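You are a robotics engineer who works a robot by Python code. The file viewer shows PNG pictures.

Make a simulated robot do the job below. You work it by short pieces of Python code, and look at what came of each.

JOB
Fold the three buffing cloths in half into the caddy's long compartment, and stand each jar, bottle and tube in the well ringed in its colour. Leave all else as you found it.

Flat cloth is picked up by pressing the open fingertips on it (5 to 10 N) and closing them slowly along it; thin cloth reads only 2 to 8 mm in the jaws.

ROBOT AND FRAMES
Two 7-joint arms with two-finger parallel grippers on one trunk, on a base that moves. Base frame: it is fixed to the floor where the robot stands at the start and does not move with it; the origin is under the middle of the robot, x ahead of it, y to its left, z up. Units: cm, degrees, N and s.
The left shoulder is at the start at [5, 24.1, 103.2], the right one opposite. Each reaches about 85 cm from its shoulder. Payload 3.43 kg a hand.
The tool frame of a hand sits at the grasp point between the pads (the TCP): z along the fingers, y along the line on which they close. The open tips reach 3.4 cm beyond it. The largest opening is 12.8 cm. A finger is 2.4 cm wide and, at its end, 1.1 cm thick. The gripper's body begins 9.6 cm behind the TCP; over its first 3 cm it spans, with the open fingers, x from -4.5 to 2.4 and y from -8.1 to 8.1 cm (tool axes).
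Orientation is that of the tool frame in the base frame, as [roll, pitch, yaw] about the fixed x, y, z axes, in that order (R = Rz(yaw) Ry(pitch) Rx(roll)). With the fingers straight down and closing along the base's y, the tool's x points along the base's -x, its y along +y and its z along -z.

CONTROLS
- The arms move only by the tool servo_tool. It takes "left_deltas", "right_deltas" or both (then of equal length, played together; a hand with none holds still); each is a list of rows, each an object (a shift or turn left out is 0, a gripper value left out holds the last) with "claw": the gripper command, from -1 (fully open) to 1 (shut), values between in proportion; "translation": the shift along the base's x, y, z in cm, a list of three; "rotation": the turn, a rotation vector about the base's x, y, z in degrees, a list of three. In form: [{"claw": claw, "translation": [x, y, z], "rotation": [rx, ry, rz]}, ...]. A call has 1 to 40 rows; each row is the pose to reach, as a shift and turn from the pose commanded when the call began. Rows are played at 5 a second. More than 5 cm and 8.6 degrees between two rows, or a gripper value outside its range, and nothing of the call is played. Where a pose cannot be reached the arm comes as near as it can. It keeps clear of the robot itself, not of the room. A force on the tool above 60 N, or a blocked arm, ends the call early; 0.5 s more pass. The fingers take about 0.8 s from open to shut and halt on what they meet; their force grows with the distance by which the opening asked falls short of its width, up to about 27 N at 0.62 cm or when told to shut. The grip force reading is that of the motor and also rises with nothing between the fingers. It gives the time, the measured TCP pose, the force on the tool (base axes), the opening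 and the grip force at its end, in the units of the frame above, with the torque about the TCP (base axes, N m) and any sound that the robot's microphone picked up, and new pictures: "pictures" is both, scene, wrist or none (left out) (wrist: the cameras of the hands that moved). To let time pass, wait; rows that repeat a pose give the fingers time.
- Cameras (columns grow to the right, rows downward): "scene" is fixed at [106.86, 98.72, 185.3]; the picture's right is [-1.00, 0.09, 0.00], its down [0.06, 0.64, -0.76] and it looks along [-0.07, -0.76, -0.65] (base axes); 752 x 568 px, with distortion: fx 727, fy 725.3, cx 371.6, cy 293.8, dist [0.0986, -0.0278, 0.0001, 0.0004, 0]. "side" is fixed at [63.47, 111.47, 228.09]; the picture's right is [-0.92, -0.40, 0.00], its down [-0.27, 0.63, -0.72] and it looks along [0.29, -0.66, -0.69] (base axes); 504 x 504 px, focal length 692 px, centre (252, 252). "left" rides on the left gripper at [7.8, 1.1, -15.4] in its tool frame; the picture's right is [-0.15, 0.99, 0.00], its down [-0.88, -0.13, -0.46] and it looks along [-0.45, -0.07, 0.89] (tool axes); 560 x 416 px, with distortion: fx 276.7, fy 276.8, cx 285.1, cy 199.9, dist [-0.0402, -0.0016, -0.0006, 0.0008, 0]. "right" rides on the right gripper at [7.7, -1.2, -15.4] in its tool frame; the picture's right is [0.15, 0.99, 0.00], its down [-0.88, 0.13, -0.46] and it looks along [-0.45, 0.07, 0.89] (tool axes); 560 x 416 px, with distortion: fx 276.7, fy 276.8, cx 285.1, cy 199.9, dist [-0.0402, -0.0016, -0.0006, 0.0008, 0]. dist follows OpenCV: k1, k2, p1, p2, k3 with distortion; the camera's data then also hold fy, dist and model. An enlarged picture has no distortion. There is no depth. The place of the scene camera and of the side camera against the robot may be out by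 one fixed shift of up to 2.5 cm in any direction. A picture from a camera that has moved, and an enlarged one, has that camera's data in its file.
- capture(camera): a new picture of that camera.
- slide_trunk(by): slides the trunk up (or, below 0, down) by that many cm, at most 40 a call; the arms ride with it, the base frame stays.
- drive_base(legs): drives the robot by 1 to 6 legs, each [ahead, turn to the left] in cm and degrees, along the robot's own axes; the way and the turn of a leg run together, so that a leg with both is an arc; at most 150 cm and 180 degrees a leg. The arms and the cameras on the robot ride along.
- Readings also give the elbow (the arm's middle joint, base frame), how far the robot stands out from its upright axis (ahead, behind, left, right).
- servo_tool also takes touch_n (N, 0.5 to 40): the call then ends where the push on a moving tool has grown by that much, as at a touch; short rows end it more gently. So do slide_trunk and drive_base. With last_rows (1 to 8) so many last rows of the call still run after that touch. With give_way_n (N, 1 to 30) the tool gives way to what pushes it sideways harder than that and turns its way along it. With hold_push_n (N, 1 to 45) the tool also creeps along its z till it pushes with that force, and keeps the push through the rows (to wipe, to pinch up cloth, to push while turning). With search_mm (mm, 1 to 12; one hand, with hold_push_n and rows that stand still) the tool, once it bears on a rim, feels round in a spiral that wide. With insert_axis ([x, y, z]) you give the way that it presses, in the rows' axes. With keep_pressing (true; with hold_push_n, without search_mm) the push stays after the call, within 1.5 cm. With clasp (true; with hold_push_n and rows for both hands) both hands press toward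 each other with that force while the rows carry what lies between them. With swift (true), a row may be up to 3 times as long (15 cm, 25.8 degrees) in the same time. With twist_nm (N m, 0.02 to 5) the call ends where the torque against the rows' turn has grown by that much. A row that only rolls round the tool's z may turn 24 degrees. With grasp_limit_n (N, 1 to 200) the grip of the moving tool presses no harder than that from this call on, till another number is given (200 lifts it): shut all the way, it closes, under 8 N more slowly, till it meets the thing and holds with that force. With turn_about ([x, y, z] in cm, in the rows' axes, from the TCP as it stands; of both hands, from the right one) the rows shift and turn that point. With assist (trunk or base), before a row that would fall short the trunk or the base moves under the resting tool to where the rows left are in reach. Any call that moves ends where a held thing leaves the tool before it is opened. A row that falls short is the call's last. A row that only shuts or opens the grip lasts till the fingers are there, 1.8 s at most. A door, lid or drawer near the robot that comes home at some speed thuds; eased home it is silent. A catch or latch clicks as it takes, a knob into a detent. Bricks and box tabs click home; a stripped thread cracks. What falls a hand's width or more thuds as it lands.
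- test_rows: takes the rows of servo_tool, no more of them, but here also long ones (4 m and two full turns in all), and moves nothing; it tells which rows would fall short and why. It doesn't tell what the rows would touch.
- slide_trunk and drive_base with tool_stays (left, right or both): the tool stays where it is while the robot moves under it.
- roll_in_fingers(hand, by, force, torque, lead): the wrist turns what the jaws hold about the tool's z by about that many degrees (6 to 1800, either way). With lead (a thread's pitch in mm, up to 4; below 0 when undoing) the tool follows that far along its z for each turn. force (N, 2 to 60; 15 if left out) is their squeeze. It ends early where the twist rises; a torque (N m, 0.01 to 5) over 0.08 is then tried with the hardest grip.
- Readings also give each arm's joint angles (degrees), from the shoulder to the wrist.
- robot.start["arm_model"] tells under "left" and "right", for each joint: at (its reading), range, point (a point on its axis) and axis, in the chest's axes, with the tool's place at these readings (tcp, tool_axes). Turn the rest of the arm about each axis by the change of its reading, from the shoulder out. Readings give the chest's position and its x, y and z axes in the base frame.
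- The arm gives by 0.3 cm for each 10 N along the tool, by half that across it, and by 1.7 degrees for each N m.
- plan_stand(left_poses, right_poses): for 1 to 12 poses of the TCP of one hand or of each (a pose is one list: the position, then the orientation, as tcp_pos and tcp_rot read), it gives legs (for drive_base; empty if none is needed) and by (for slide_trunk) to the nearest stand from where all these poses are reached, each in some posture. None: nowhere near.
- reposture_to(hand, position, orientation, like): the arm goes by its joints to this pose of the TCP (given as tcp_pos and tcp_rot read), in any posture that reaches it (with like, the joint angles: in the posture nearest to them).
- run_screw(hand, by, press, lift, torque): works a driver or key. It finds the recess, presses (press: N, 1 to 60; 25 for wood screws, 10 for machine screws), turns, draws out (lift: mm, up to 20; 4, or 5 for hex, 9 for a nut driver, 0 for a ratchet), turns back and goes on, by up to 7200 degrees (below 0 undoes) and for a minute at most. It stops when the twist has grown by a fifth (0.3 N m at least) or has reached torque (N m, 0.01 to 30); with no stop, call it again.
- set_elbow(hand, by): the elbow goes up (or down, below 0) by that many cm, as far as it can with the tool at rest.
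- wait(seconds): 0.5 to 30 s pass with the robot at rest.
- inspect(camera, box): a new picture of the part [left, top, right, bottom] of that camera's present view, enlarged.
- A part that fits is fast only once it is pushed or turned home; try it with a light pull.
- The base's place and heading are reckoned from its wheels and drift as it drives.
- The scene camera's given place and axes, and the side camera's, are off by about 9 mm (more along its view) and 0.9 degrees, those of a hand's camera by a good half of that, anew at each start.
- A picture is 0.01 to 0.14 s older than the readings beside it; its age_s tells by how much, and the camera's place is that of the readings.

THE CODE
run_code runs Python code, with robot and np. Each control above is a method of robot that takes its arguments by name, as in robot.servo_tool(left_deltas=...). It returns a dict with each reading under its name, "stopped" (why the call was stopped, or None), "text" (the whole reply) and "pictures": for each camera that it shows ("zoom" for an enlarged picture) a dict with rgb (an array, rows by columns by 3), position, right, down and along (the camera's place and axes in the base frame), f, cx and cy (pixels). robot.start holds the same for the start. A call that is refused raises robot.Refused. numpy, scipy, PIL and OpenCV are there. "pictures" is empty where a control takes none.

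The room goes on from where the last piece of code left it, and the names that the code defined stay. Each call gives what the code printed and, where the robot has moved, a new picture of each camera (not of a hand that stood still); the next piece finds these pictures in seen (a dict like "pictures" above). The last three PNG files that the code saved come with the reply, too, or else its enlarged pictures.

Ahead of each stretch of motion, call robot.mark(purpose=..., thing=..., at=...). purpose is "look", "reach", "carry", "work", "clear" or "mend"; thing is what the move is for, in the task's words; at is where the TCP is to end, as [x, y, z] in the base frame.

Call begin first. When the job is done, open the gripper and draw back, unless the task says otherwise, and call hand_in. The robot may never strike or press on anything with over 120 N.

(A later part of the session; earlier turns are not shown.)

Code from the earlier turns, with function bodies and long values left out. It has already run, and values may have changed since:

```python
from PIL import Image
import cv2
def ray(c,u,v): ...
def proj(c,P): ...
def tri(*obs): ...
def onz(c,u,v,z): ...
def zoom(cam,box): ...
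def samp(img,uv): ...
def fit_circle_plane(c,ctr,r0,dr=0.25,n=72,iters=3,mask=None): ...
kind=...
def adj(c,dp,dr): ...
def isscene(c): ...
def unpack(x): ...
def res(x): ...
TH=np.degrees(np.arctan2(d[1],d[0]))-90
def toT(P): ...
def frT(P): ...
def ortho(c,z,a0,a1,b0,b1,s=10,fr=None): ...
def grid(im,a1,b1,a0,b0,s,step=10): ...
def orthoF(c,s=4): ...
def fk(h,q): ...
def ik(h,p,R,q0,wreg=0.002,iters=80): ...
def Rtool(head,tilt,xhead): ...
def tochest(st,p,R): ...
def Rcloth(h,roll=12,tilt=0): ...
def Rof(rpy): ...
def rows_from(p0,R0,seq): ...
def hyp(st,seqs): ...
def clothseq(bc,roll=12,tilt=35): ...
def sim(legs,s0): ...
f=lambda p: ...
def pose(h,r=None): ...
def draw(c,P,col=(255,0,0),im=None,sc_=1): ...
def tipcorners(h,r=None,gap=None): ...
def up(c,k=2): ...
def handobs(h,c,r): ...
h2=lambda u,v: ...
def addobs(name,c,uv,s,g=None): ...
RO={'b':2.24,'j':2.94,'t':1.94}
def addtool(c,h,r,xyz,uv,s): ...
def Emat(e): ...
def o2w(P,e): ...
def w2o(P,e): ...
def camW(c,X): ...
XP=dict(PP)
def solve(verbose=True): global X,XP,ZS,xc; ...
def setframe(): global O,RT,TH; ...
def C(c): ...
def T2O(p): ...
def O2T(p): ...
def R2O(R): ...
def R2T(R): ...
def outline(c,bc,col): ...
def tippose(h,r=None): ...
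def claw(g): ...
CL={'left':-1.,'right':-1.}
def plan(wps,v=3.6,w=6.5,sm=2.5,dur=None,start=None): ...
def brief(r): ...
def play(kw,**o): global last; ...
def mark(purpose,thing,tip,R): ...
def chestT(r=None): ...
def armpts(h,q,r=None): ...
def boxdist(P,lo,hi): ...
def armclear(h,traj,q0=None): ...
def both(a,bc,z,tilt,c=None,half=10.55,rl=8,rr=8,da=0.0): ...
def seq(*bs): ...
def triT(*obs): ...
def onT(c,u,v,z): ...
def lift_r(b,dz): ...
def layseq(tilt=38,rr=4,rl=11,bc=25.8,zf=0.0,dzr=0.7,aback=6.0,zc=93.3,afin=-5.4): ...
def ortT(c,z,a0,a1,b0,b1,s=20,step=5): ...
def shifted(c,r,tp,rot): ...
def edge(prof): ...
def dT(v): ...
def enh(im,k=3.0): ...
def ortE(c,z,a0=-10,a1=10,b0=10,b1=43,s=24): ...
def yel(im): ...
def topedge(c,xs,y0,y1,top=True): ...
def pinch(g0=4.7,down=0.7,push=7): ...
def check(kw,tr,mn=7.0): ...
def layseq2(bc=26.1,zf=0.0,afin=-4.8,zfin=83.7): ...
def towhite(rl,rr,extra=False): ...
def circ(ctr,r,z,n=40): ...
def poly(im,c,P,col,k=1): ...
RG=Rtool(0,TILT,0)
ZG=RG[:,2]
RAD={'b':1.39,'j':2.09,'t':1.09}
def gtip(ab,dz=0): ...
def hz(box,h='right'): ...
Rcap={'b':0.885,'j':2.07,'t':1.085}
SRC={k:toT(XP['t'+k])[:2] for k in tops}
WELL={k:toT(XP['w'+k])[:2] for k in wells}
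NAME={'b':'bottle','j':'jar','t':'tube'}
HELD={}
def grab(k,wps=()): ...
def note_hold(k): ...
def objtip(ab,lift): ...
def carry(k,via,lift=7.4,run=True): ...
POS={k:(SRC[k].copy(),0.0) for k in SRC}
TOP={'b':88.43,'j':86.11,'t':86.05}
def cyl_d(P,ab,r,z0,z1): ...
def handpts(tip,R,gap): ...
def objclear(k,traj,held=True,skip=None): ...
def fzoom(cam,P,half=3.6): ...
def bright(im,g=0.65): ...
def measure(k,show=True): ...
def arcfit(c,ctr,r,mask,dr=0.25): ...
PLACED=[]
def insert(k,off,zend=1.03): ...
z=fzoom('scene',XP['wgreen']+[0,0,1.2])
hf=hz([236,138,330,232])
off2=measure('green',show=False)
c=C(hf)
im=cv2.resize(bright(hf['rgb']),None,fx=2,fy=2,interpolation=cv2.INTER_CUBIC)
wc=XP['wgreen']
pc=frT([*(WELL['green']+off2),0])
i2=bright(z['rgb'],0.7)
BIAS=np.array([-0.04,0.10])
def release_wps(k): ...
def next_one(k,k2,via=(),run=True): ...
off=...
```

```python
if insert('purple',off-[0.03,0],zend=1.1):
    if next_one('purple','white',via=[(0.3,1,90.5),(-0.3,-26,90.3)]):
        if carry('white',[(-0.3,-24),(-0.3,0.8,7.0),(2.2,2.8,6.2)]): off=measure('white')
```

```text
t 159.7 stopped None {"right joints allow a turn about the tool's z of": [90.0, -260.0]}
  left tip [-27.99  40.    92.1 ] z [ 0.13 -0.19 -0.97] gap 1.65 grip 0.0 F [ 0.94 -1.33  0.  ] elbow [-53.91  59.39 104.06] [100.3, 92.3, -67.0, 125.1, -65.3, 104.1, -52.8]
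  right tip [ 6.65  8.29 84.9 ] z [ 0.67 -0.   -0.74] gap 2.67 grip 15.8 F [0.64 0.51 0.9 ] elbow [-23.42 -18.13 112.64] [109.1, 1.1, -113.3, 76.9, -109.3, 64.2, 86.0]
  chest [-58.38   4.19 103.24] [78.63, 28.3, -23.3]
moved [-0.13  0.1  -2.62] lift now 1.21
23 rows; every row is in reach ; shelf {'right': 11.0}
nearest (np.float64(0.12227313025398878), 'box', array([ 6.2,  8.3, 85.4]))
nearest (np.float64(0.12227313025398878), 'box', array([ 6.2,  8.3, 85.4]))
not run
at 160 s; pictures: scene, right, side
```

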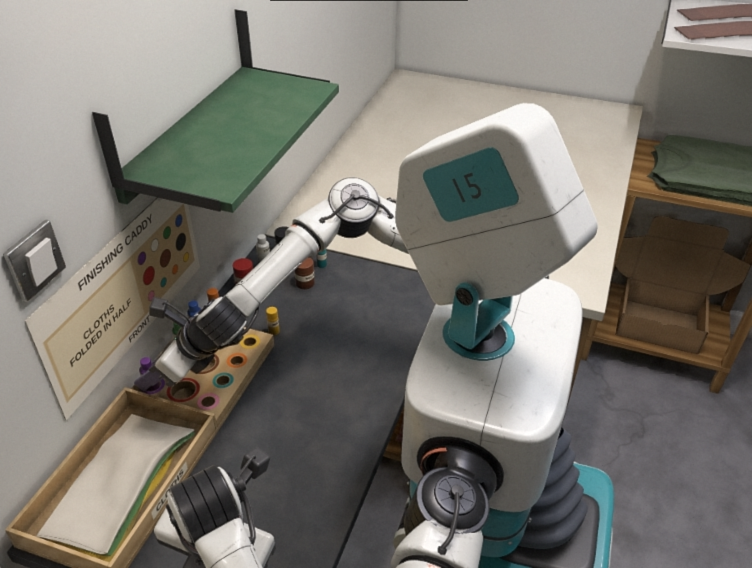

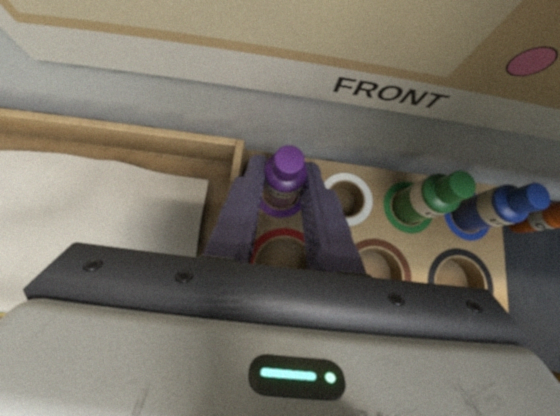

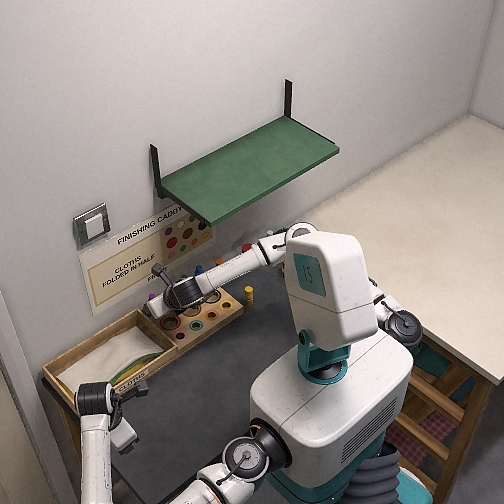

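```python
REL=0.7
def release_wps(k):
    t,R=tippose('right');g=claw(2*RAD[kind[k]]+REL)
    POS[k]=(WELL[k]+BIAS*[0,1],1.2)
    if k not in PLACED: PLACED.append(k)
    return t,R,g
def next_one(k,k2,via=(),run=True,mn=0.65):
    t,R,g=release_wps(k);g2=claw(2*RAD[kind[k2]]+1.2);tip=gtip(SRC[k2])
    wp=[(t-6.5*ZG,RG,g)]+[(np.array(v,float),RG,g2) for v in via]+[(tip-6.5*ZG+[0,0,0.4],RG,g2),(tip-2*ZG,RG,g2),(tip,RG,g2)]
    c0=CL['right'];CL['right']=g
    kw,tr=plan({'right':wp},v=3.4,sm=2,dur=[2.8]+[0]*len(via)+[0,1.8,1.3]);CL['right']=c0
    rows=kw['right_deltas']
    for i,r in enumerate(rows): r['claw']=g if i<4 else g2
    tr['right']=[(a,b,r['claw']) for (a,b,_),r in zip(tr['right'],rows)]
    kw['right_deltas']=[{'claw':g}]+rows+[dict(rows[-1],claw=1.0)]
    ok=check(kw,tr);cl=min(objclear(k2,tr['right'],held=False,skip=(k,k2)),objclear(k2,tr['right'],held=False)+0.5)
    if not(ok and cl>mn and run): print('not run');return False
    mark('reach',k2+' '+NAME[kind[k2]],tip,RG)
    play(kw,grasp_limit_n=18)
    return note_hold(k2)
if next_one('purple','white',via=[(0.3,1,90.5),(-0.3,-26,90.3)],mn=0.24):
    if carry('white',[(-0.3,-24),(-0.3,0.8,7.0),(2.2,2.8,6.2)]): off=measure('white')
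```

```text
23 rows; every row is in reach ; shelf {'right': 11.0}
nearest (np.float64(0.1802210334632215), 'black', array([  4.8, -33.7,  83.8]))
nearest (np.float64(0.1802210334632215), 'black', array([  4.8, -33.7,  83.8]))
not run
at 160 s; pictures: scene, side
```

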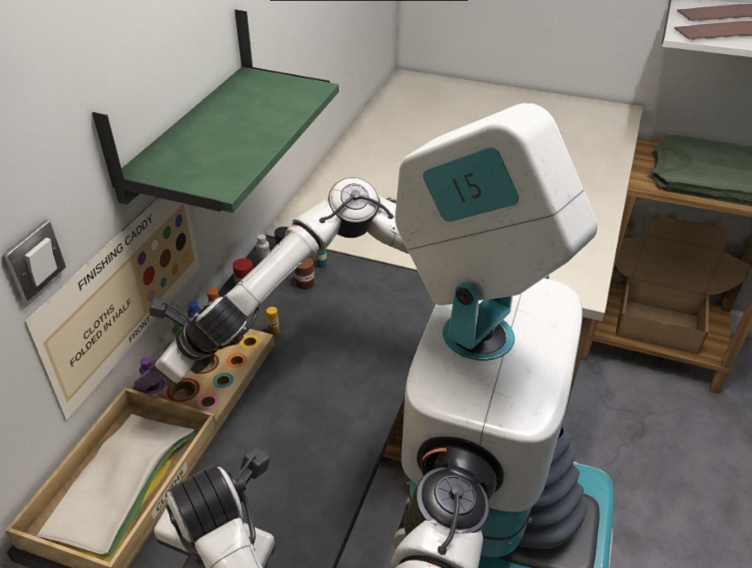

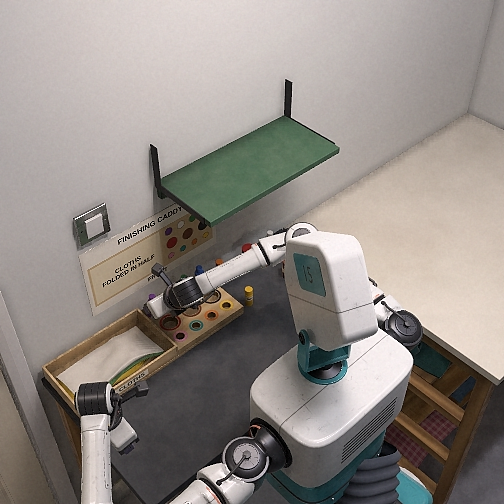

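```python
GDZ={'white':0.65};GOP={'white':0.95}
def next_one(k,k2,via=(),run=True,mn=0.65):
    t,R,g=release_wps(k);g2=claw(2*RAD[kind[k2]]+GOP.get(k2,1.2));tip=gtip(SRC[k2]+[0,0.08],GDZ.get(k2,0))
    wp=[(t-6.5*ZG,RG,g)]+[(np.array(v,float),RG,g2) for v in via]+[(tip-6.5*ZG+[0,0,0.4],RG,g2),(tip-2*ZG,RG,g2),(tip,RG,g2)]
    c0=CL['right'];CL['right']=g
    kw,tr=plan({'right':wp},v=3.4,sm=2,dur=[2.8]+[0]*len(via)+[0,2.0,1.3]);CL['right']=c0
    rows=kw['right_deltas']
    for i,r in enumerate(rows): r['claw']=g if i<4 else g2
    tr['right']=[(a,b,r['claw']) for (a,b,_),r in zip(tr['right'],rows)]
    kw['right_deltas']=[{'claw':g}]+rows+[dict(rows[-1],claw=1.0)]
    ok=check(kw,tr);cl=min(objclear(k2,tr['right'],held=False,skip=(k,k2)),objclear(k2,tr['right'],held=False)+0.5)
    if not(ok and cl>mn and run): print('not run');return False
    mark('reach',k2+' '+NAME[kind[k2]],tip,RG)
    play(kw,grasp_limit_n=18)
    return note_hold(k2)
if next_one('purple','white',via=[(0.3,1,90.5),(-0.3,-26,90.5)],mn=0.24):
    if carry('white',[(-0.3,-24),(-0.3,0.8,7.0),(2.2,2.8,6.2)]): off=measure('white')
```

```text
23 rows; every row is in reach ; shelf {'right': 11.0}
nearest (np.float64(0.2722672801185322), 'box', array([ 6.2,  8.3, 85.4]))
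nearest (np.float64(0.26018320739054857), 'purple', array([ 6.2,  8.3, 85.4]))
t 165.8 stopped None {"right joints allow a turn about the tool's z of": [130.0, -220.0]}
  left tip [-27.98  40.01  92.08] z [ 0.13 -0.19 -0.97] gap 1.65 grip 0.1 F [-0.42 -0.52  0.5 ] elbow [-53.96  59.48 104.07] [100.3, 92.4, -67.0, 125.1, -65.3, 104.0, -52.8]
  right tip [  4.8  -33.66  84.38] z [ 0.67  0.   -0.74] gap 2.7 grip 15.7 F [-0.5  -0.12 -0.6 ] elbow [-39.63 -47.47 108.34] [115.8, 67.0, -120.3, 100.5, -109.1, 48.0, 43.8]
  chest [-58.37   4.18 103.24] [78.63, 28.31, -23.3]
held [  3.94 -33.67] rot err [ 0.2   0.14 -0.06]
20 rows; every row is in reach ; shelf {'right': 8.6}
nearest (np.float64(0.900000000000037), 'block', array([ 6.7,  2.8, 88.2]))
t 170.1 stopped None {"right joints allow a turn about the tool's z of": [120.0, -250.0]}
  left tip [-27.98  40.01  92.07] z [ 0.13 -0.19 -0.97] gap 1.65 grip 0.1 F [-0.67 -1.18 -0.  ] elbow [-53.96  59.48 104.07] [100.3, 92.4, -67.1, 125.1, -65.3, 104.0, -52.8]
  right tip [ 6.75  2.86 88.23] z [ 0.67  0.   -0.74] gap 2.7 grip 14.9 F [-0.21  0.46 -0.  ] elbow [-24.03 -23.79 114.04] [111.7, 11.8, -110.1, 85.0, -109.5, 65.9, 82.1]
  chest [-58.37   4.17 103.27] [78.63, 28.31, -23.3]
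 own ring [-0.05  0.01] 0.002 cap [0.07 0.05] 0.88 0.005 kin [-0.02  0.16] lift 3.85
 offset of white from its well [0.12 0.04]
at 170 s; pictures: scene, right, side, o1.png
```

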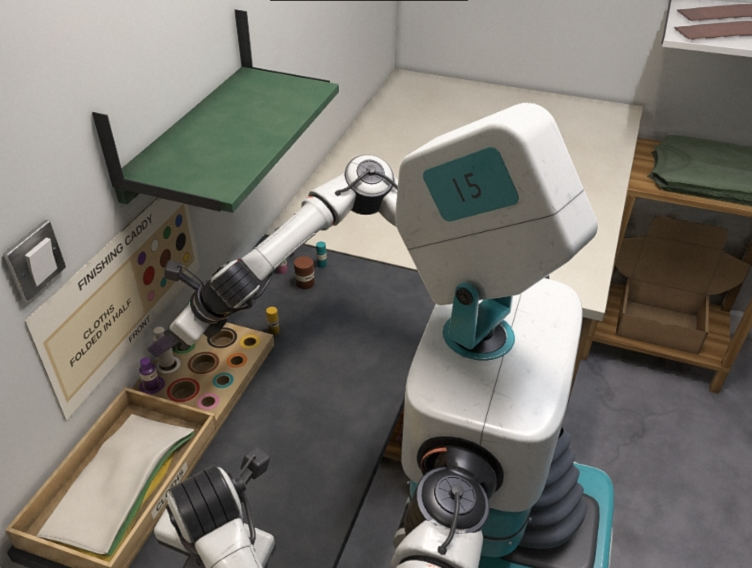

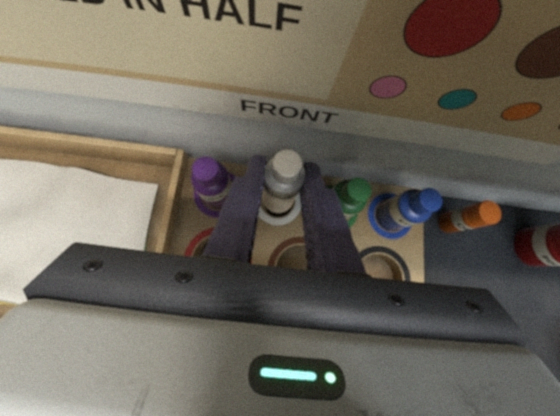

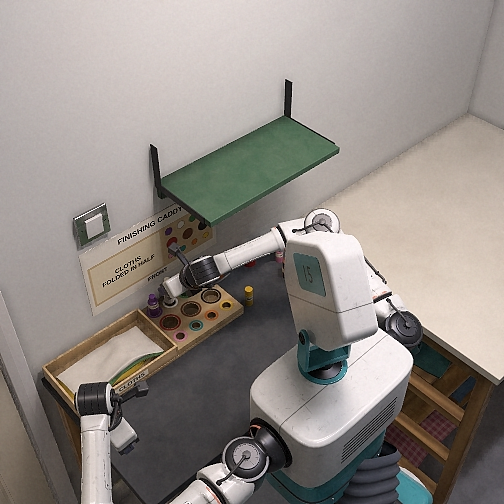

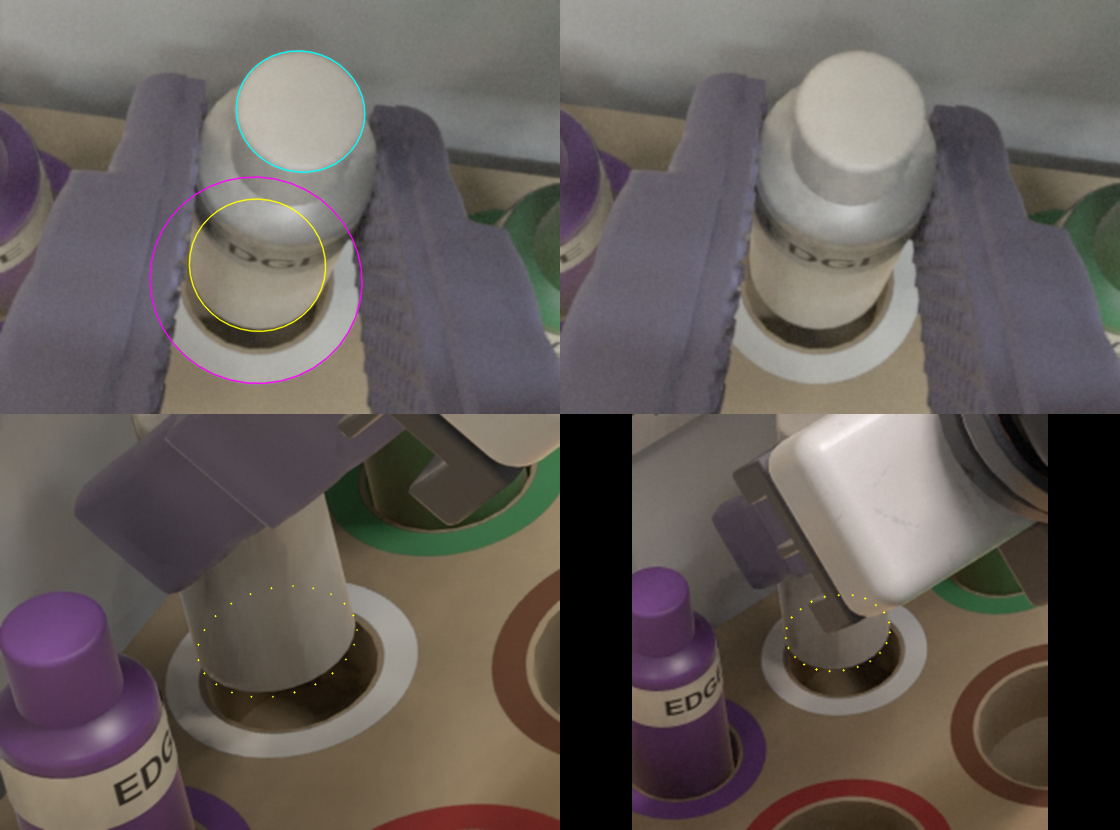

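```python
import inspect as _i
BIAS=np.array([-0.10,0.07])
def measure(k,show=True):
    kd=kind[k];t,R=tippose('right');d=t-HELD['tip'];ab=HELD['obj']+d[:2];lift=d[2]
    hf=hz([236,138,330,232] if kd!='j' else [226,134,342,248])
    c=C(hf);near=lambda th,w:np.cos(th-np.radians(TH+180))>np.cos(np.radians(w))
    rc,rr=arcfit(c,XP['w'+k],RO[kd]-0.02,lambda th:near(th,50 if kd!='t' else 42))
    cc,r,e=fit_circle_plane(c,frT([*ab,TOP[kd]+lift]),Rcap[kd],dr=0.25,iters=3)
    ring=toT(rc)[:2]-WELL[k]
    print(' own ring',ring,rr,'cap',toT(cc)[:2]-WELL[k],round(r,2),round(e,3),'kin',ab-WELL[k],'lift',round(lift,2))
    off=toT(cc)[:2]-WELL[k]-ring;print(' offset of',k,'from its well',np.round(off,3))
    if show:
        im=bright(hf['rgb']);poly(im,c,circ(cc,r,cc[2]),(0,255,255));poly(im,c,circ(cc,RAD[kd],79.95+lift)[::1],(255,255,0))
        poly(im,c,circ(rc,RO[kd]-0.02,83.1),(255,0,255))
        ims=[im,bright(hf['rgb'])];fx=[]
        for cam in('scene','side'):
            z=fzoom(cam,XP['w'+k]+[0,0,1.2]);i2=bright(z['rgb'],0.8);pc=frT([*(WELL[k]+off),0])
            for uv in proj(C(z),circ(pc,RAD[kd],80.03+lift,24)): cv2.circle(i2,(int(round(uv[0])),int(round(uv[1]))),1,(255,255,0) if k!='yellow' else (255,0,0),-1)
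            fx.append(cv2.resize(i2,(560,416)) if cam=='scene' else cv2.copyMakeBorder(cv2.resize(i2,(416,416)),0,0,72,72,0))
        Image.fromarray(np.vstack([np.hstack(ims),np.hstack(fx)])).save('o1.png')
    return off
if insert('white',off+[-0.02,0.02],zend=1.1):
    if next_one('white','red',via=[(0.5,-3,90.8),(0.3,-20,90)]):
        if carry('red',[(-0.8,-19),(-0.6,3,6.2)]): off=measure('red')
```

```text
t 172.0 stopped None {"right joints allow a turn about the tool's z of": [120.0, -260.0]}
  left tip [-27.98  39.99  92.09] z [ 0.13 -0.19 -0.97] gap 1.65 grip 0.0 F [-0.64 -1.5  -0.1 ] elbow [-53.96  59.48 104.07] [100.3, 92.4, -67.1, 125.1, -65.3, 104.0, -52.8]
  right tip [ 6.61  2.79 85.57] z [ 0.67  0.   -0.74] gap 2.67 grip 15.1 F [-0.37  1.04  1.7 ] elbow [-23.58 -23.81 112.74] [109.3, 11.7, -111.5, 86.1, -112.8, 64.7, 85.0]
  chest [-58.39   4.17 103.27] [78.63, 28.3, -23.3]
moved [-0.14 -0.08 -2.66] lift now 1.19
19 rows; every row is in reach ; shelf {'right': 10.6}
nearest (np.float64(1.182584452850389), 'purple', array([ 6.2,  2.8, 86. ]))
nearest (np.float64(0.336636192152989), 'white', array([ 6.2,  2.8, 86. ]))
t 177.2 stopped None {"right joints allow a turn about the tool's z of": [120.0, -240.0]}
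  left tip [-27.98  40.01  92.08] z [ 0.13 -0.19 -0.97] gap 1.65 grip 0.0 F [ 0.26 -0.32  1.2 ] elbow [-53.91  59.39 104.07] [100.3, 92.3, -67.0, 125.0, -65.2, 104.1, -52.7]
  right tip [  5.78 -26.02  83.66] z [ 0.66  0.   -0.75] gap 4.08 grip 15.9 F [0.65 0.51 0.4 ] elbow [-35.18 -44.46 109.94] [114.3, 56.5, -120.7, 102.6, -114.7, 50.0, 58.9]
  chest [-58.37   4.17 103.18] [78.63, 28.31, -23.3]
held [  4.94 -26.02] rot err [0.12 0.34 0.07]
18 rows; every row is in reach ; shelf {'right': 9.1}
nearest (np.float64(0.9000000000000228), 'block', array([ 0.7,  7.3, 87.5]))
t 181.1 stopped None {"right joints allow a turn about the tool's z of": [110.0, -270.0]}
  left tip [-27.97  40.    92.08] z [ 0.13 -0.19 -0.97] gap 1.65 grip 0.1 F [-0.2  -0.53  1.7 ] elbow [-53.91  59.39 104.07] [100.3, 92.3, -67.0, 125.1, -65.2, 104.1, -52.8]
  right tip [ 0.79  7.3  87.48] z [ 0.67  0.   -0.75] gap 4.08 grip 16.0 F [ 0.28  0.35 -1.  ] elbow [-24.37 -20.87 115.44] [114.3, 6.3, -110.0, 92.5, -109.4, 70.5, 93.5]
  chest [-58.36   4.18 103.22] [78.63, 28.31, -23.3]
 own ring [-0.03  0.  ] 0.002 cap [ 0.09 -0.01] 2.05 0.012 kin [-0.05  0.09] lift 3.82
 offset of red from its well [ 0.11 -0.02]
at 181 s; pictures: scene, right, side, o1.png
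```

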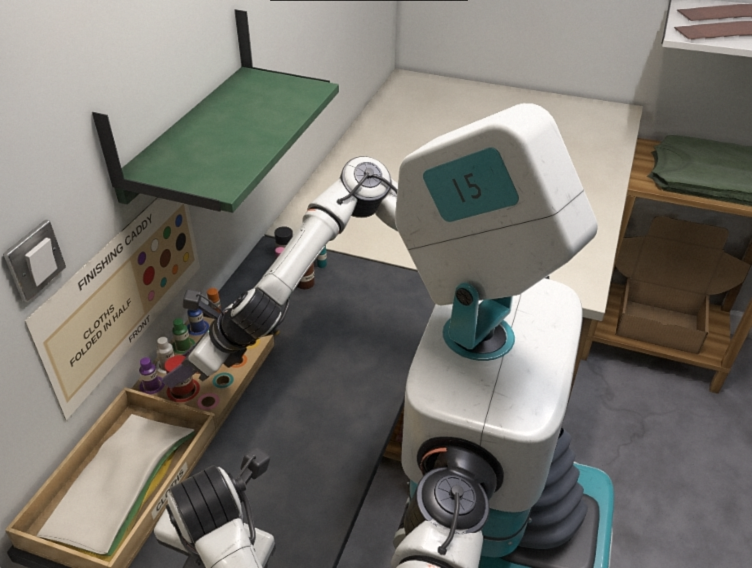

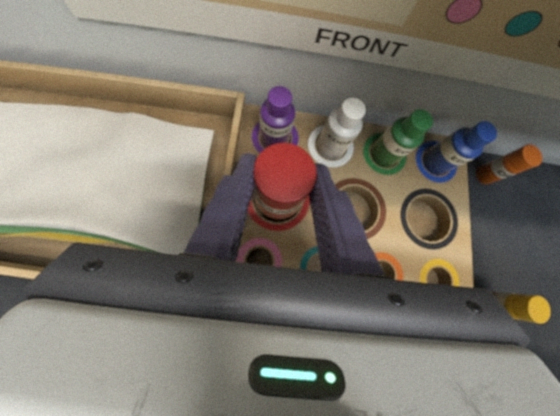

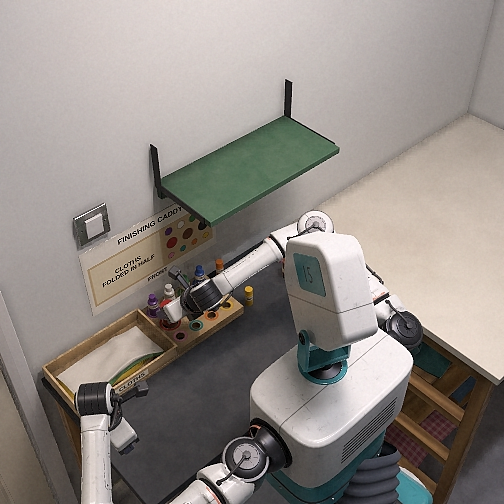

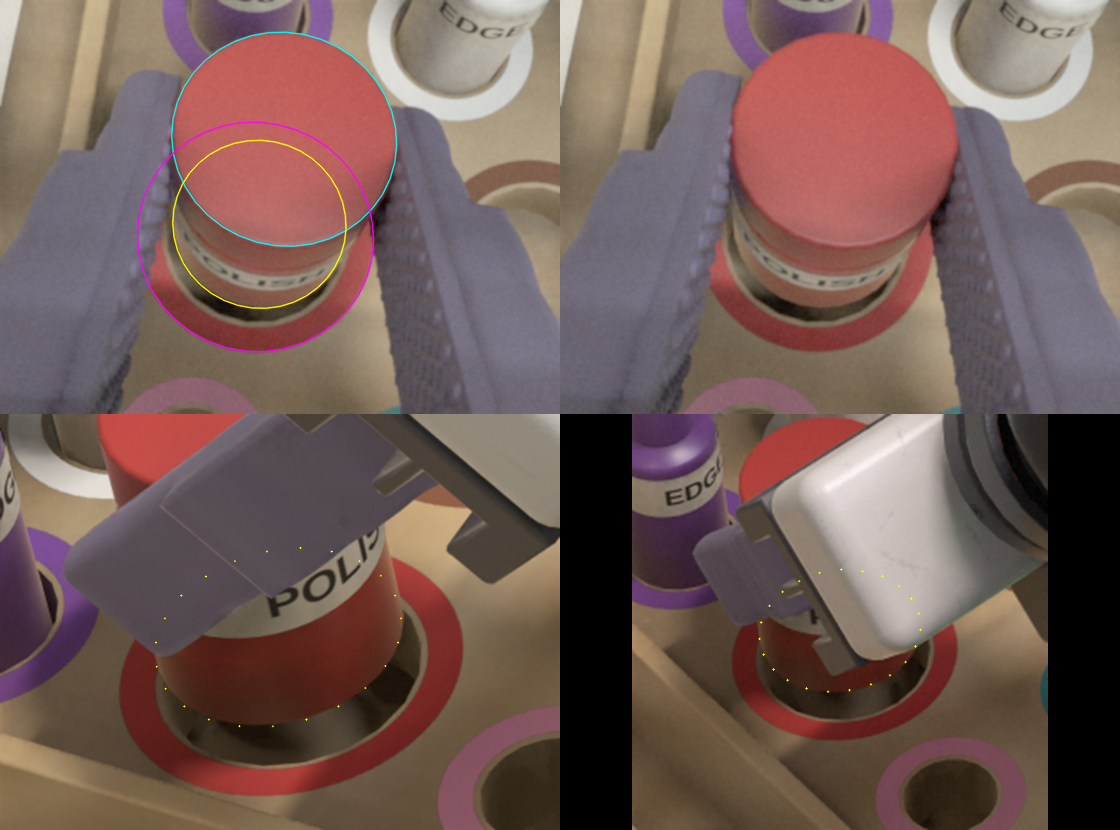

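```python
if insert('red',off+[-0.03,0],zend=1.1):
    if next_one('red','brown',via=[(-5.5,0,90.5),(-10,-25,89.5)]):
        if carry('brown',[(-3.5,-19),(-0.8,-4,6.4)]): off=measure('brown')
```

```text
t 183.0 stopped None {"right joints allow a turn about the tool's z of": [110.0, -270.0]}
  left tip [-27.98  40.01  92.08] z [ 0.13 -0.19 -0.97] gap 1.65 grip 0.0 F [ 0.02 -0.54  1.7 ] elbow [-53.91  59.39 104.07] [100.3, 92.4, -67.0, 125.1, -65.2, 104.1, -52.8]
  right tip [ 0.69  7.31 84.86] z [ 0.67  0.   -0.74] gap 4.08 grip 15.7 F [0.18 0.08 0.7 ] elbow [-23.87 -20.53 114.14] [111.9, 5.8, -111.7, 93.2, -112.6, 69.6, 96.3]
  chest [-58.37   4.18 103.22] [78.63, 28.31, -23.3]
moved [-0.1   0.02 -2.63] lift now 1.2
22 rows; every row is in reach ; shelf {'right': 13.6}
nearest (np.float64(0.5493464836513606), 'box', array([ 0.3,  7.3, 85.3]))
nearest (np.float64(0.31324631918578216), 'red', array([ 0.3,  7.3, 85.3]))
not run
at 183 s; pictures: scene, right, side
```

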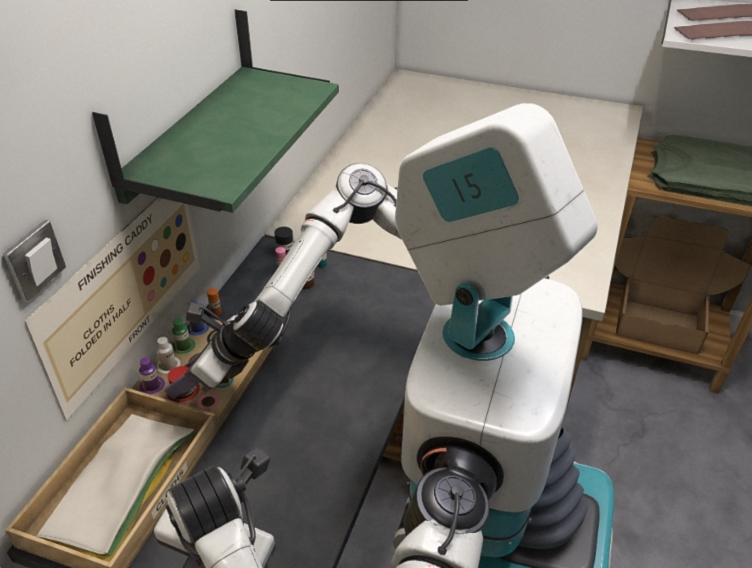

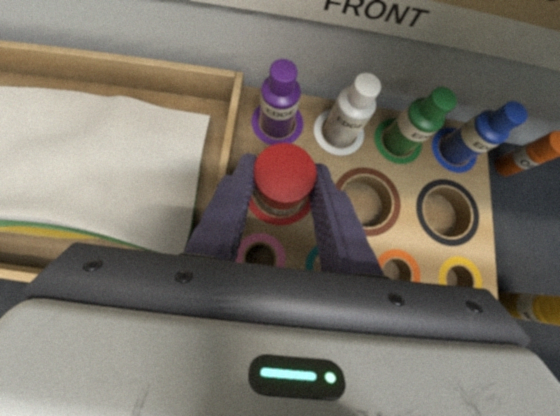

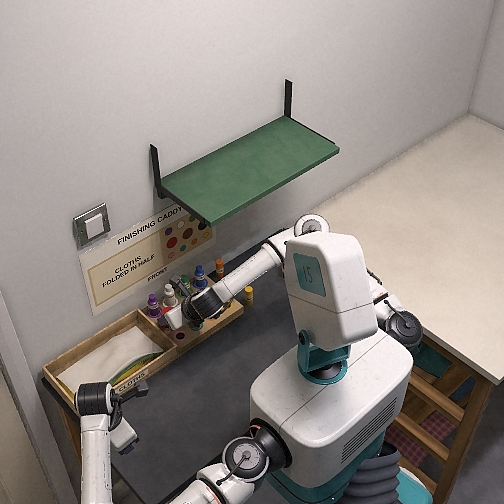

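```python
if next_one('red','brown',via=[(-5.5,0,90.5),(-10,-25,89.5)],mn=0.45):
    if carry('brown',[(-3.5,-19),(-0.8,-4,6.4)]): off=measure('brown')
```

```text
22 rows; every row is in reach ; shelf {'right': 13.6}
nearest (np.float64(0.5493464836513606), 'box', array([ 0.3,  7.3, 85.3]))
nearest (np.float64(0.31324631918578216), 'red', array([ 0.3,  7.3, 85.3]))
t 188.8 stopped None {"right joints allow a turn about the tool's z of": [120.0, -220.0]}
  left tip [-27.98  40.01  92.08] z [ 0.13 -0.19 -0.97] gap 1.65 grip 0.0 F [-0.47 -0.65  0.8 ] elbow [-53.95  59.48 104.07] [100.3, 92.4, -67.0, 125.1, -65.3, 104.0, -52.8]
  right tip [ -6.17 -31.24  83.73] z [ 0.67  0.   -0.74] gap 4.08 grip 15.7 F [-1.2   1.43 -0.1 ] elbow [-47.43 -50.36 105.13] [121.9, 83.6, -122.5, 126.7, -119.9, 58.5, 53.1]
  chest [-58.37   4.17 103.24] [78.63, 28.31, -23.3]
held [ -7.02 -31.25] rot err [0.12 0.04 0.17]
17 rows; every row is in reach ; shelf {'right': 11.9}
nearest (np.float64(0.8999999999999801), 'block', array([ 0.7,  0.1, 87.5]))
t 192.5 stopped None {"right joints allow a turn about the tool's z of": [120.0, -270.0]}
  left tip [-27.97  40.    92.07] z [ 0.13 -0.19 -0.97] gap 1.65 grip 0.2 F [ 0.5  -1.09 -0.2 ] elbow [-53.95  59.48 104.07] [100.3, 92.4, -67.0, 125.1, -65.3, 104.0, -52.8]
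  right tip [ 0.8   0.13 87.58] z [ 0.67  0.   -0.74] gap 4.08 grip 15.8 F [ 1.05  0.59 -1.8 ] elbow [-25.31 -27.99 115.04] [114.4, 19.6, -110.2, 103.1, -113.3, 70.1, 91.5]
  chest [-58.37   4.17 103.24] [78.63, 28.31, -23.3]
 own ring [-0.03  0.01] 0.002 cap [0.05 0.02] 2.04 0.012 kin [-0.05  0.13] lift 3.84
 offset of brown from its well [0.08 0.01]
at 193 s; pictures: scene, right, side, o1.png
```

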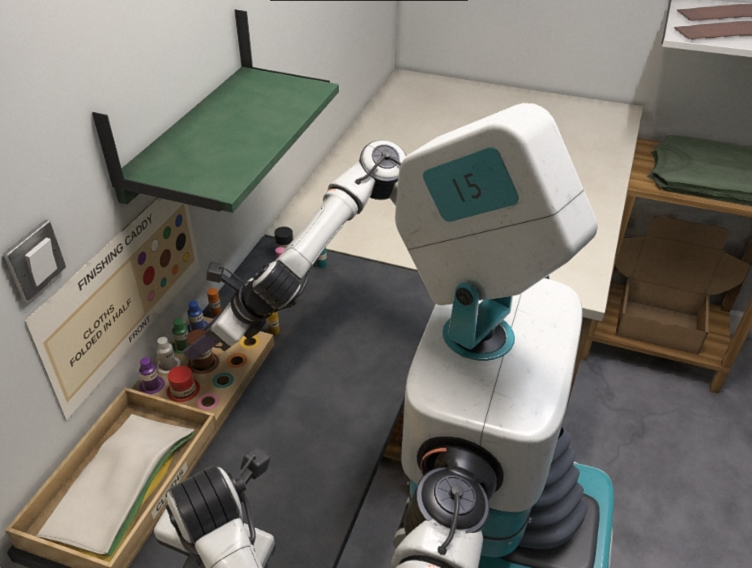

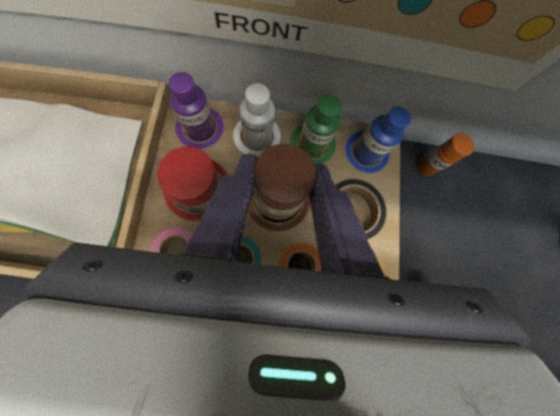

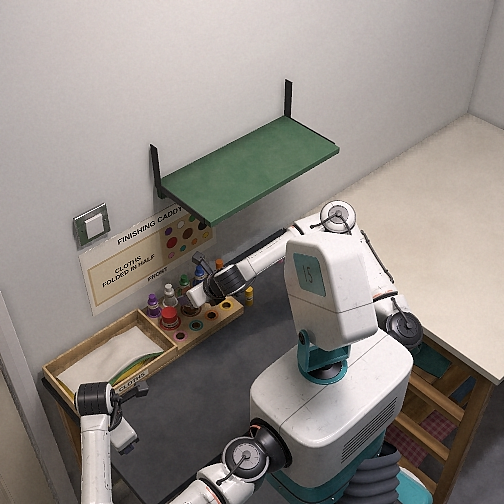

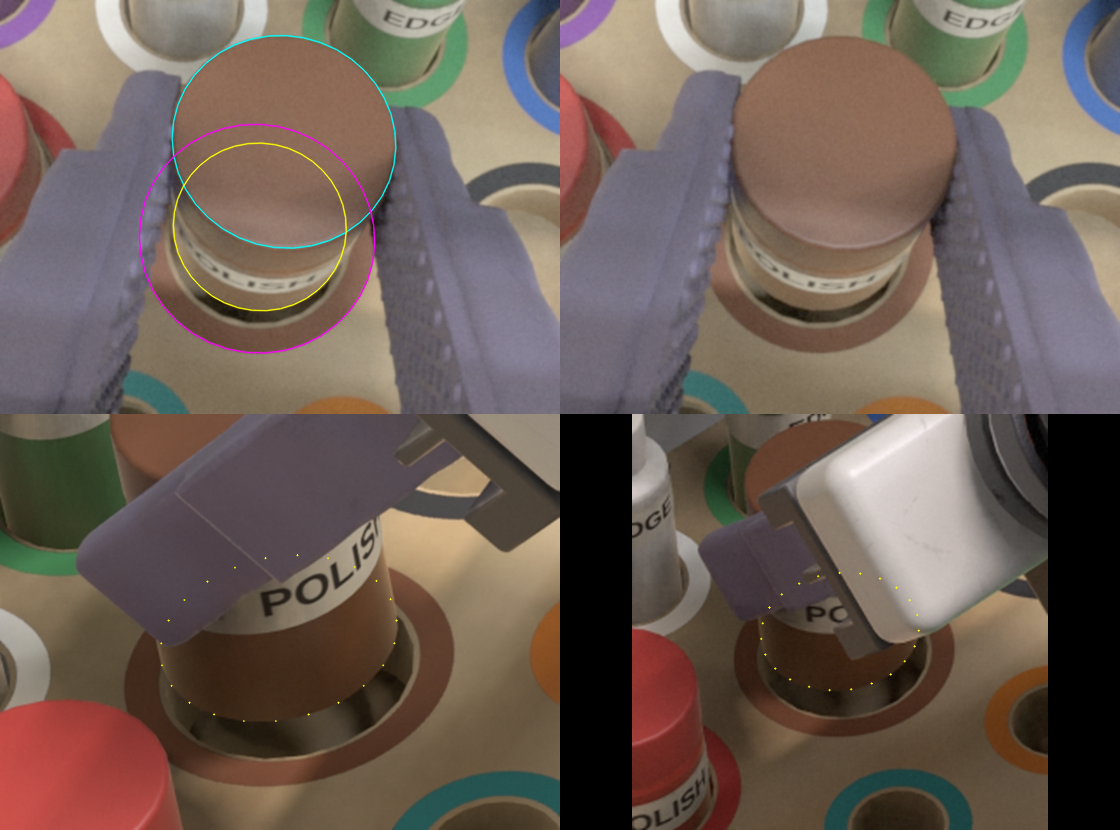

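```python
BIAS=np.array([-0.13,0.07])
if insert('brown',off+[-0.03,0],zend=1.1):
    if next_one('brown','black',via=[(-4.5,-7,90.3),(-3,-33,89.8)],mn=0.45):
        if carry('black',[(0,-28),(-0.3,-11,6.6)]): off=measure('black')
```

```text
t 194.4 stopped None {"right joints allow a turn about the tool's z of": [120.0, -280.0]}
  left tip [-27.98  40.01  92.08] z [ 0.13 -0.19 -0.97] gap 1.65 grip 0.1 F [ 0.63 -1.14 -0.3 ] elbow [-53.95  59.48 104.07] [100.3, 92.4, -67.0, 125.1, -65.3, 104.0, -52.8]
  right tip [ 0.74  0.17 84.94] z [ 0.67  0.   -0.74] gap 4.08 grip 15.9 F [-1.22  0.98 -0.3 ] elbow [-24.84 -27.56 114.04] [112.4, 18.8, -112.6, 103.7, -116.7, 68.5, 94.6]
  chest [-58.37   4.18 103.25] [78.63, 28.3, -23.3]
moved [-0.05  0.04 -2.64] lift now 1.21
22 rows; every row is in reach ; shelf {'right': 13.9}
nearest (np.float64(0.5745264243042174), 'pink', array([  2.6, -39.8,  83.8]))
nearest (np.float64(0.25173218089904825), 'brown', array([ 0.3,  0.2, 85.4]))
t 200.2 stopped None {"right joints allow a turn about the tool's z of": [140.0, -200.0]}
  left tip [-27.98  40.01  92.08] z [ 0.13 -0.19 -0.97] gap 1.65 grip 0.0 F [ 0.16 -0.59  0.6 ] elbow [-53.95  59.48 104.07] [100.3, 92.4, -67.0, 125.1, -65.3, 104.0, -52.8]
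  right tip [  2.63 -39.83  83.7 ] z [ 0.67 -0.   -0.74] gap 4.08 grip 15.5 F [-0.96  0.66 -0.3 ] elbow [-43.73 -49.33 106.93] [119.5, 75.6, -124.1, 99.5, -105.1, 46.0, 32.2]
  chest [-58.37   4.18 103.25] [78.63, 28.3, -23.3]
held [  1.74 -39.83] rot err [-0.18  0.04 -0.1 ]
17 rows; every row is in reach ; shelf {'right': 9.9}
nearest (np.float64(0.9000000000000086), 'block', array([ 0.8, -7.1, 87.5]))
t 203.9 stopped None {"right joints allow a turn about the tool's z of": [90.0, -270.0]}
  left tip [-27.97  40.    92.07] z [ 0.13 -0.19 -0.97] gap 1.65 grip 0.0 F [ 1.41 -0.68  0.2 ] elbow [-53.91  59.39 104.07] [100.3, 92.3, -67.0, 125.0, -65.2, 104.1, -52.7]
  right tip [ 0.69 -7.1  87.47] z [ 0.67 -0.   -0.74] gap 4.08 grip 15.6 F [-0.22  0.01 -0.1 ] elbow [-28.08 -33.98 115.24] [117.7, 31.4, -114.6, 110.4, -114.5, 66.5, 87.8]
  chest [-58.36   4.18 103.17] [78.63, 28.31, -23.3]
 own ring [-0.01  0.01] 0.001 cap [-0.09 -0.02] 2.04 0.009 kin [-0.2  0.1] lift 3.77
 offset of black from its well [-0.08 -0.02]
at 204 s; pictures: scene, right, side, o1.png
```

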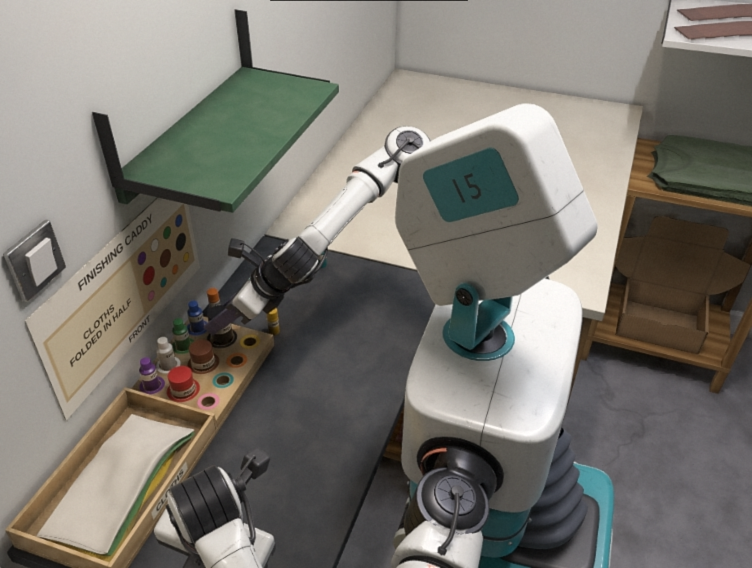

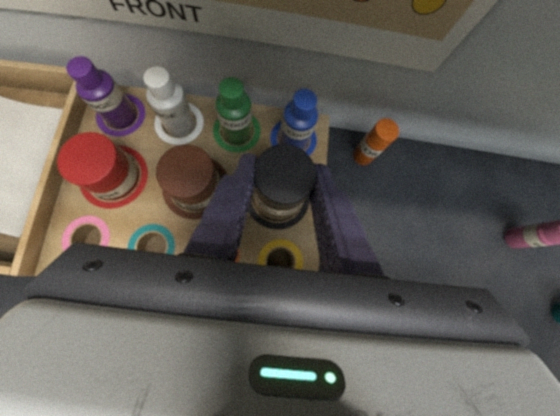

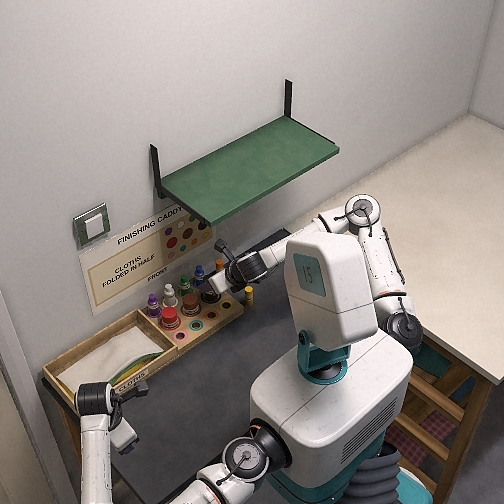

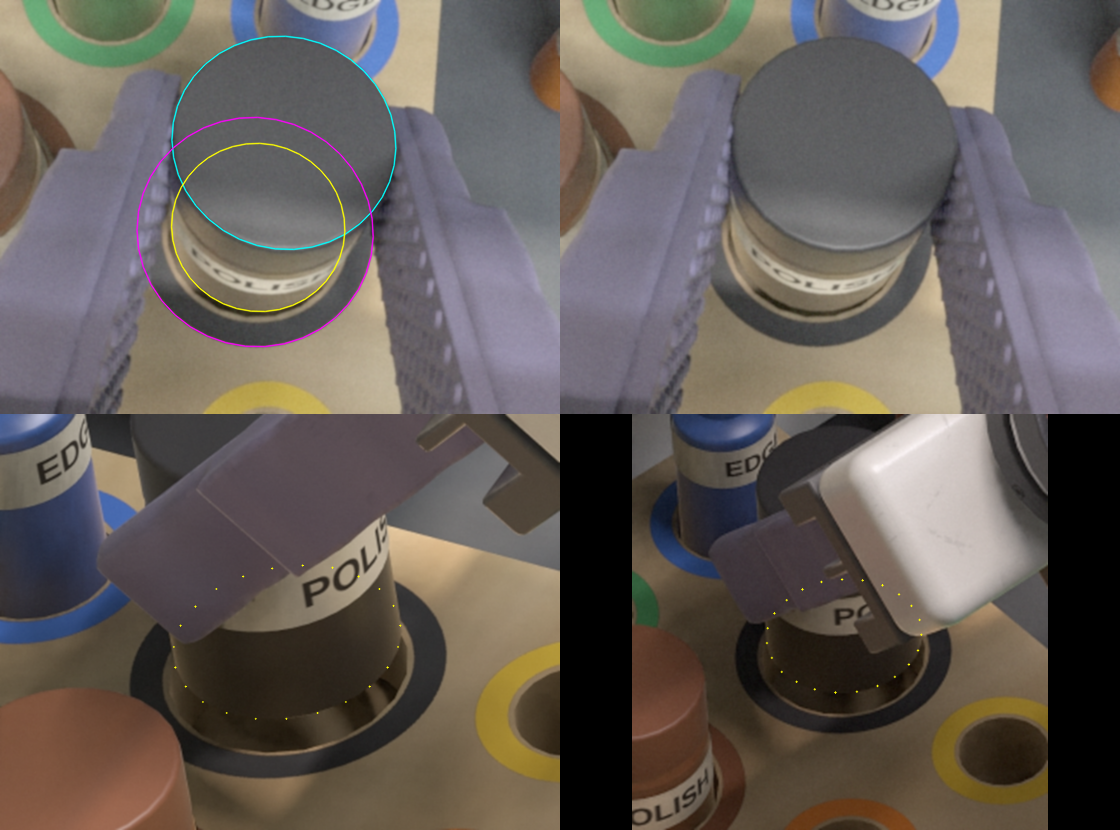

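```python
BIAS=np.array([-0.10,0.08])
if insert('black',off+[-0.0,0],zend=1.1):
    if next_one('black','pink',via=[(-4.3,-13,90.0)],mn=0.45):
        if carry('pink',[(-4.5,-20),(-5.8,-11),(-5.9,4.5,6.0)]): off=measure('pink')
```

```text
t 206.0 stopped None {"right joints allow a turn about the tool's z of": [130.0, -270.0]}
  left tip [-27.98  40.01  92.08] z [ 0.13 -0.19 -0.97] gap 1.65 grip 0.2 F [ 1.27 -0.63  0.3 ] elbow [-53.91  59.39 104.07] [100.3, 92.3, -67.0, 125.0, -65.2, 104.1, -52.7]
  right tip [ 0.78 -7.12 84.89] z [ 0.67 -0.   -0.74] gap 4.08 grip 16.2 F [0.31 1.24 0.4 ] elbow [-27.36 -33.87 113.84] [114.6, 31.1, -115.8, 110.8, -118.7, 65.6, 90.4]
  chest [-58.37   4.18 103.18] [78.63, 28.31, -23.3]
moved [ 0.09 -0.02 -2.58] lift now 1.19
18 rows; every row is in reach ; shelf {'right': 14.6}
nearest (np.float64(1.4340266770983796), 'brown', array([ 0.4, -7.1, 85.3]))
nearest (np.float64(0.345689698242305), 'black', array([ 0.4, -7.1, 85.3]))
t 211.1 stopped None {"right joints allow a turn about the tool's z of": [120.0, -220.0]}
  left tip [-27.97  40.01  92.07] z [ 0.13 -0.19 -0.97] gap 1.65 grip 0.0 F [ 0.48 -0.33  1.  ] elbow [-53.91  59.39 104.07] [100.3, 92.3, -67.0, 125.0, -65.2, 104.1, -52.7]
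  right tip [  0.43 -33.47  83.78] z [ 0.67 -0.   -0.74] gap 2.11 grip 15.4 F [-0.15  0.81  0.4 ] elbow [-43.09 -49.04 107.43] [120.8, 73.8, -124.5, 111.0, -113.9, 50.7, 47.8]
  chest [-58.36   4.18 103.18] [78.63, 28.31, -23.3]
held [ -0.44 -33.47] rot err [-0.18  0.14  0.  ]
20 rows; every row is in reach ; shelf {'right': 11.3}
nearest (np.float64(0.8999999999999801), 'block', array([-4.8,  8.2, 87.6]))
t 215.4 stopped None {"right joints allow a turn about the tool's z of": [100.0, -280.0]}
  left tip [-27.98  40.01  92.08] z [ 0.13 -0.19 -0.97] gap 1.65 grip 0.0 F [-0.17 -1.07  0.7 ] elbow [-53.91  59.39 104.07] [100.3, 92.4, -67.0, 125.1, -65.2, 104.1, -52.8]
  right tip [-4.79  8.24 87.62] z [ 0.67 -0.   -0.74] gap 2.11 grip 15.4 F [-0.22  1.22  0.6 ] elbow [-24.76 -20.5  116.24] [115.8, 5.7, -107.0, 102.2, -110.1, 76.7, 102.2]
  chest [-58.37   4.18 103.22] [78.63, 28.3, -23.3]
 own ring [-0.03 -0.01] 0.007 cap [0.03 0.05] 1.06 0.015 kin [-0.05  0.14] lift 3.84
 offset of pink from its well [0.06 0.06]
at 215 s; pictures: scene, right, side, o1.png
```

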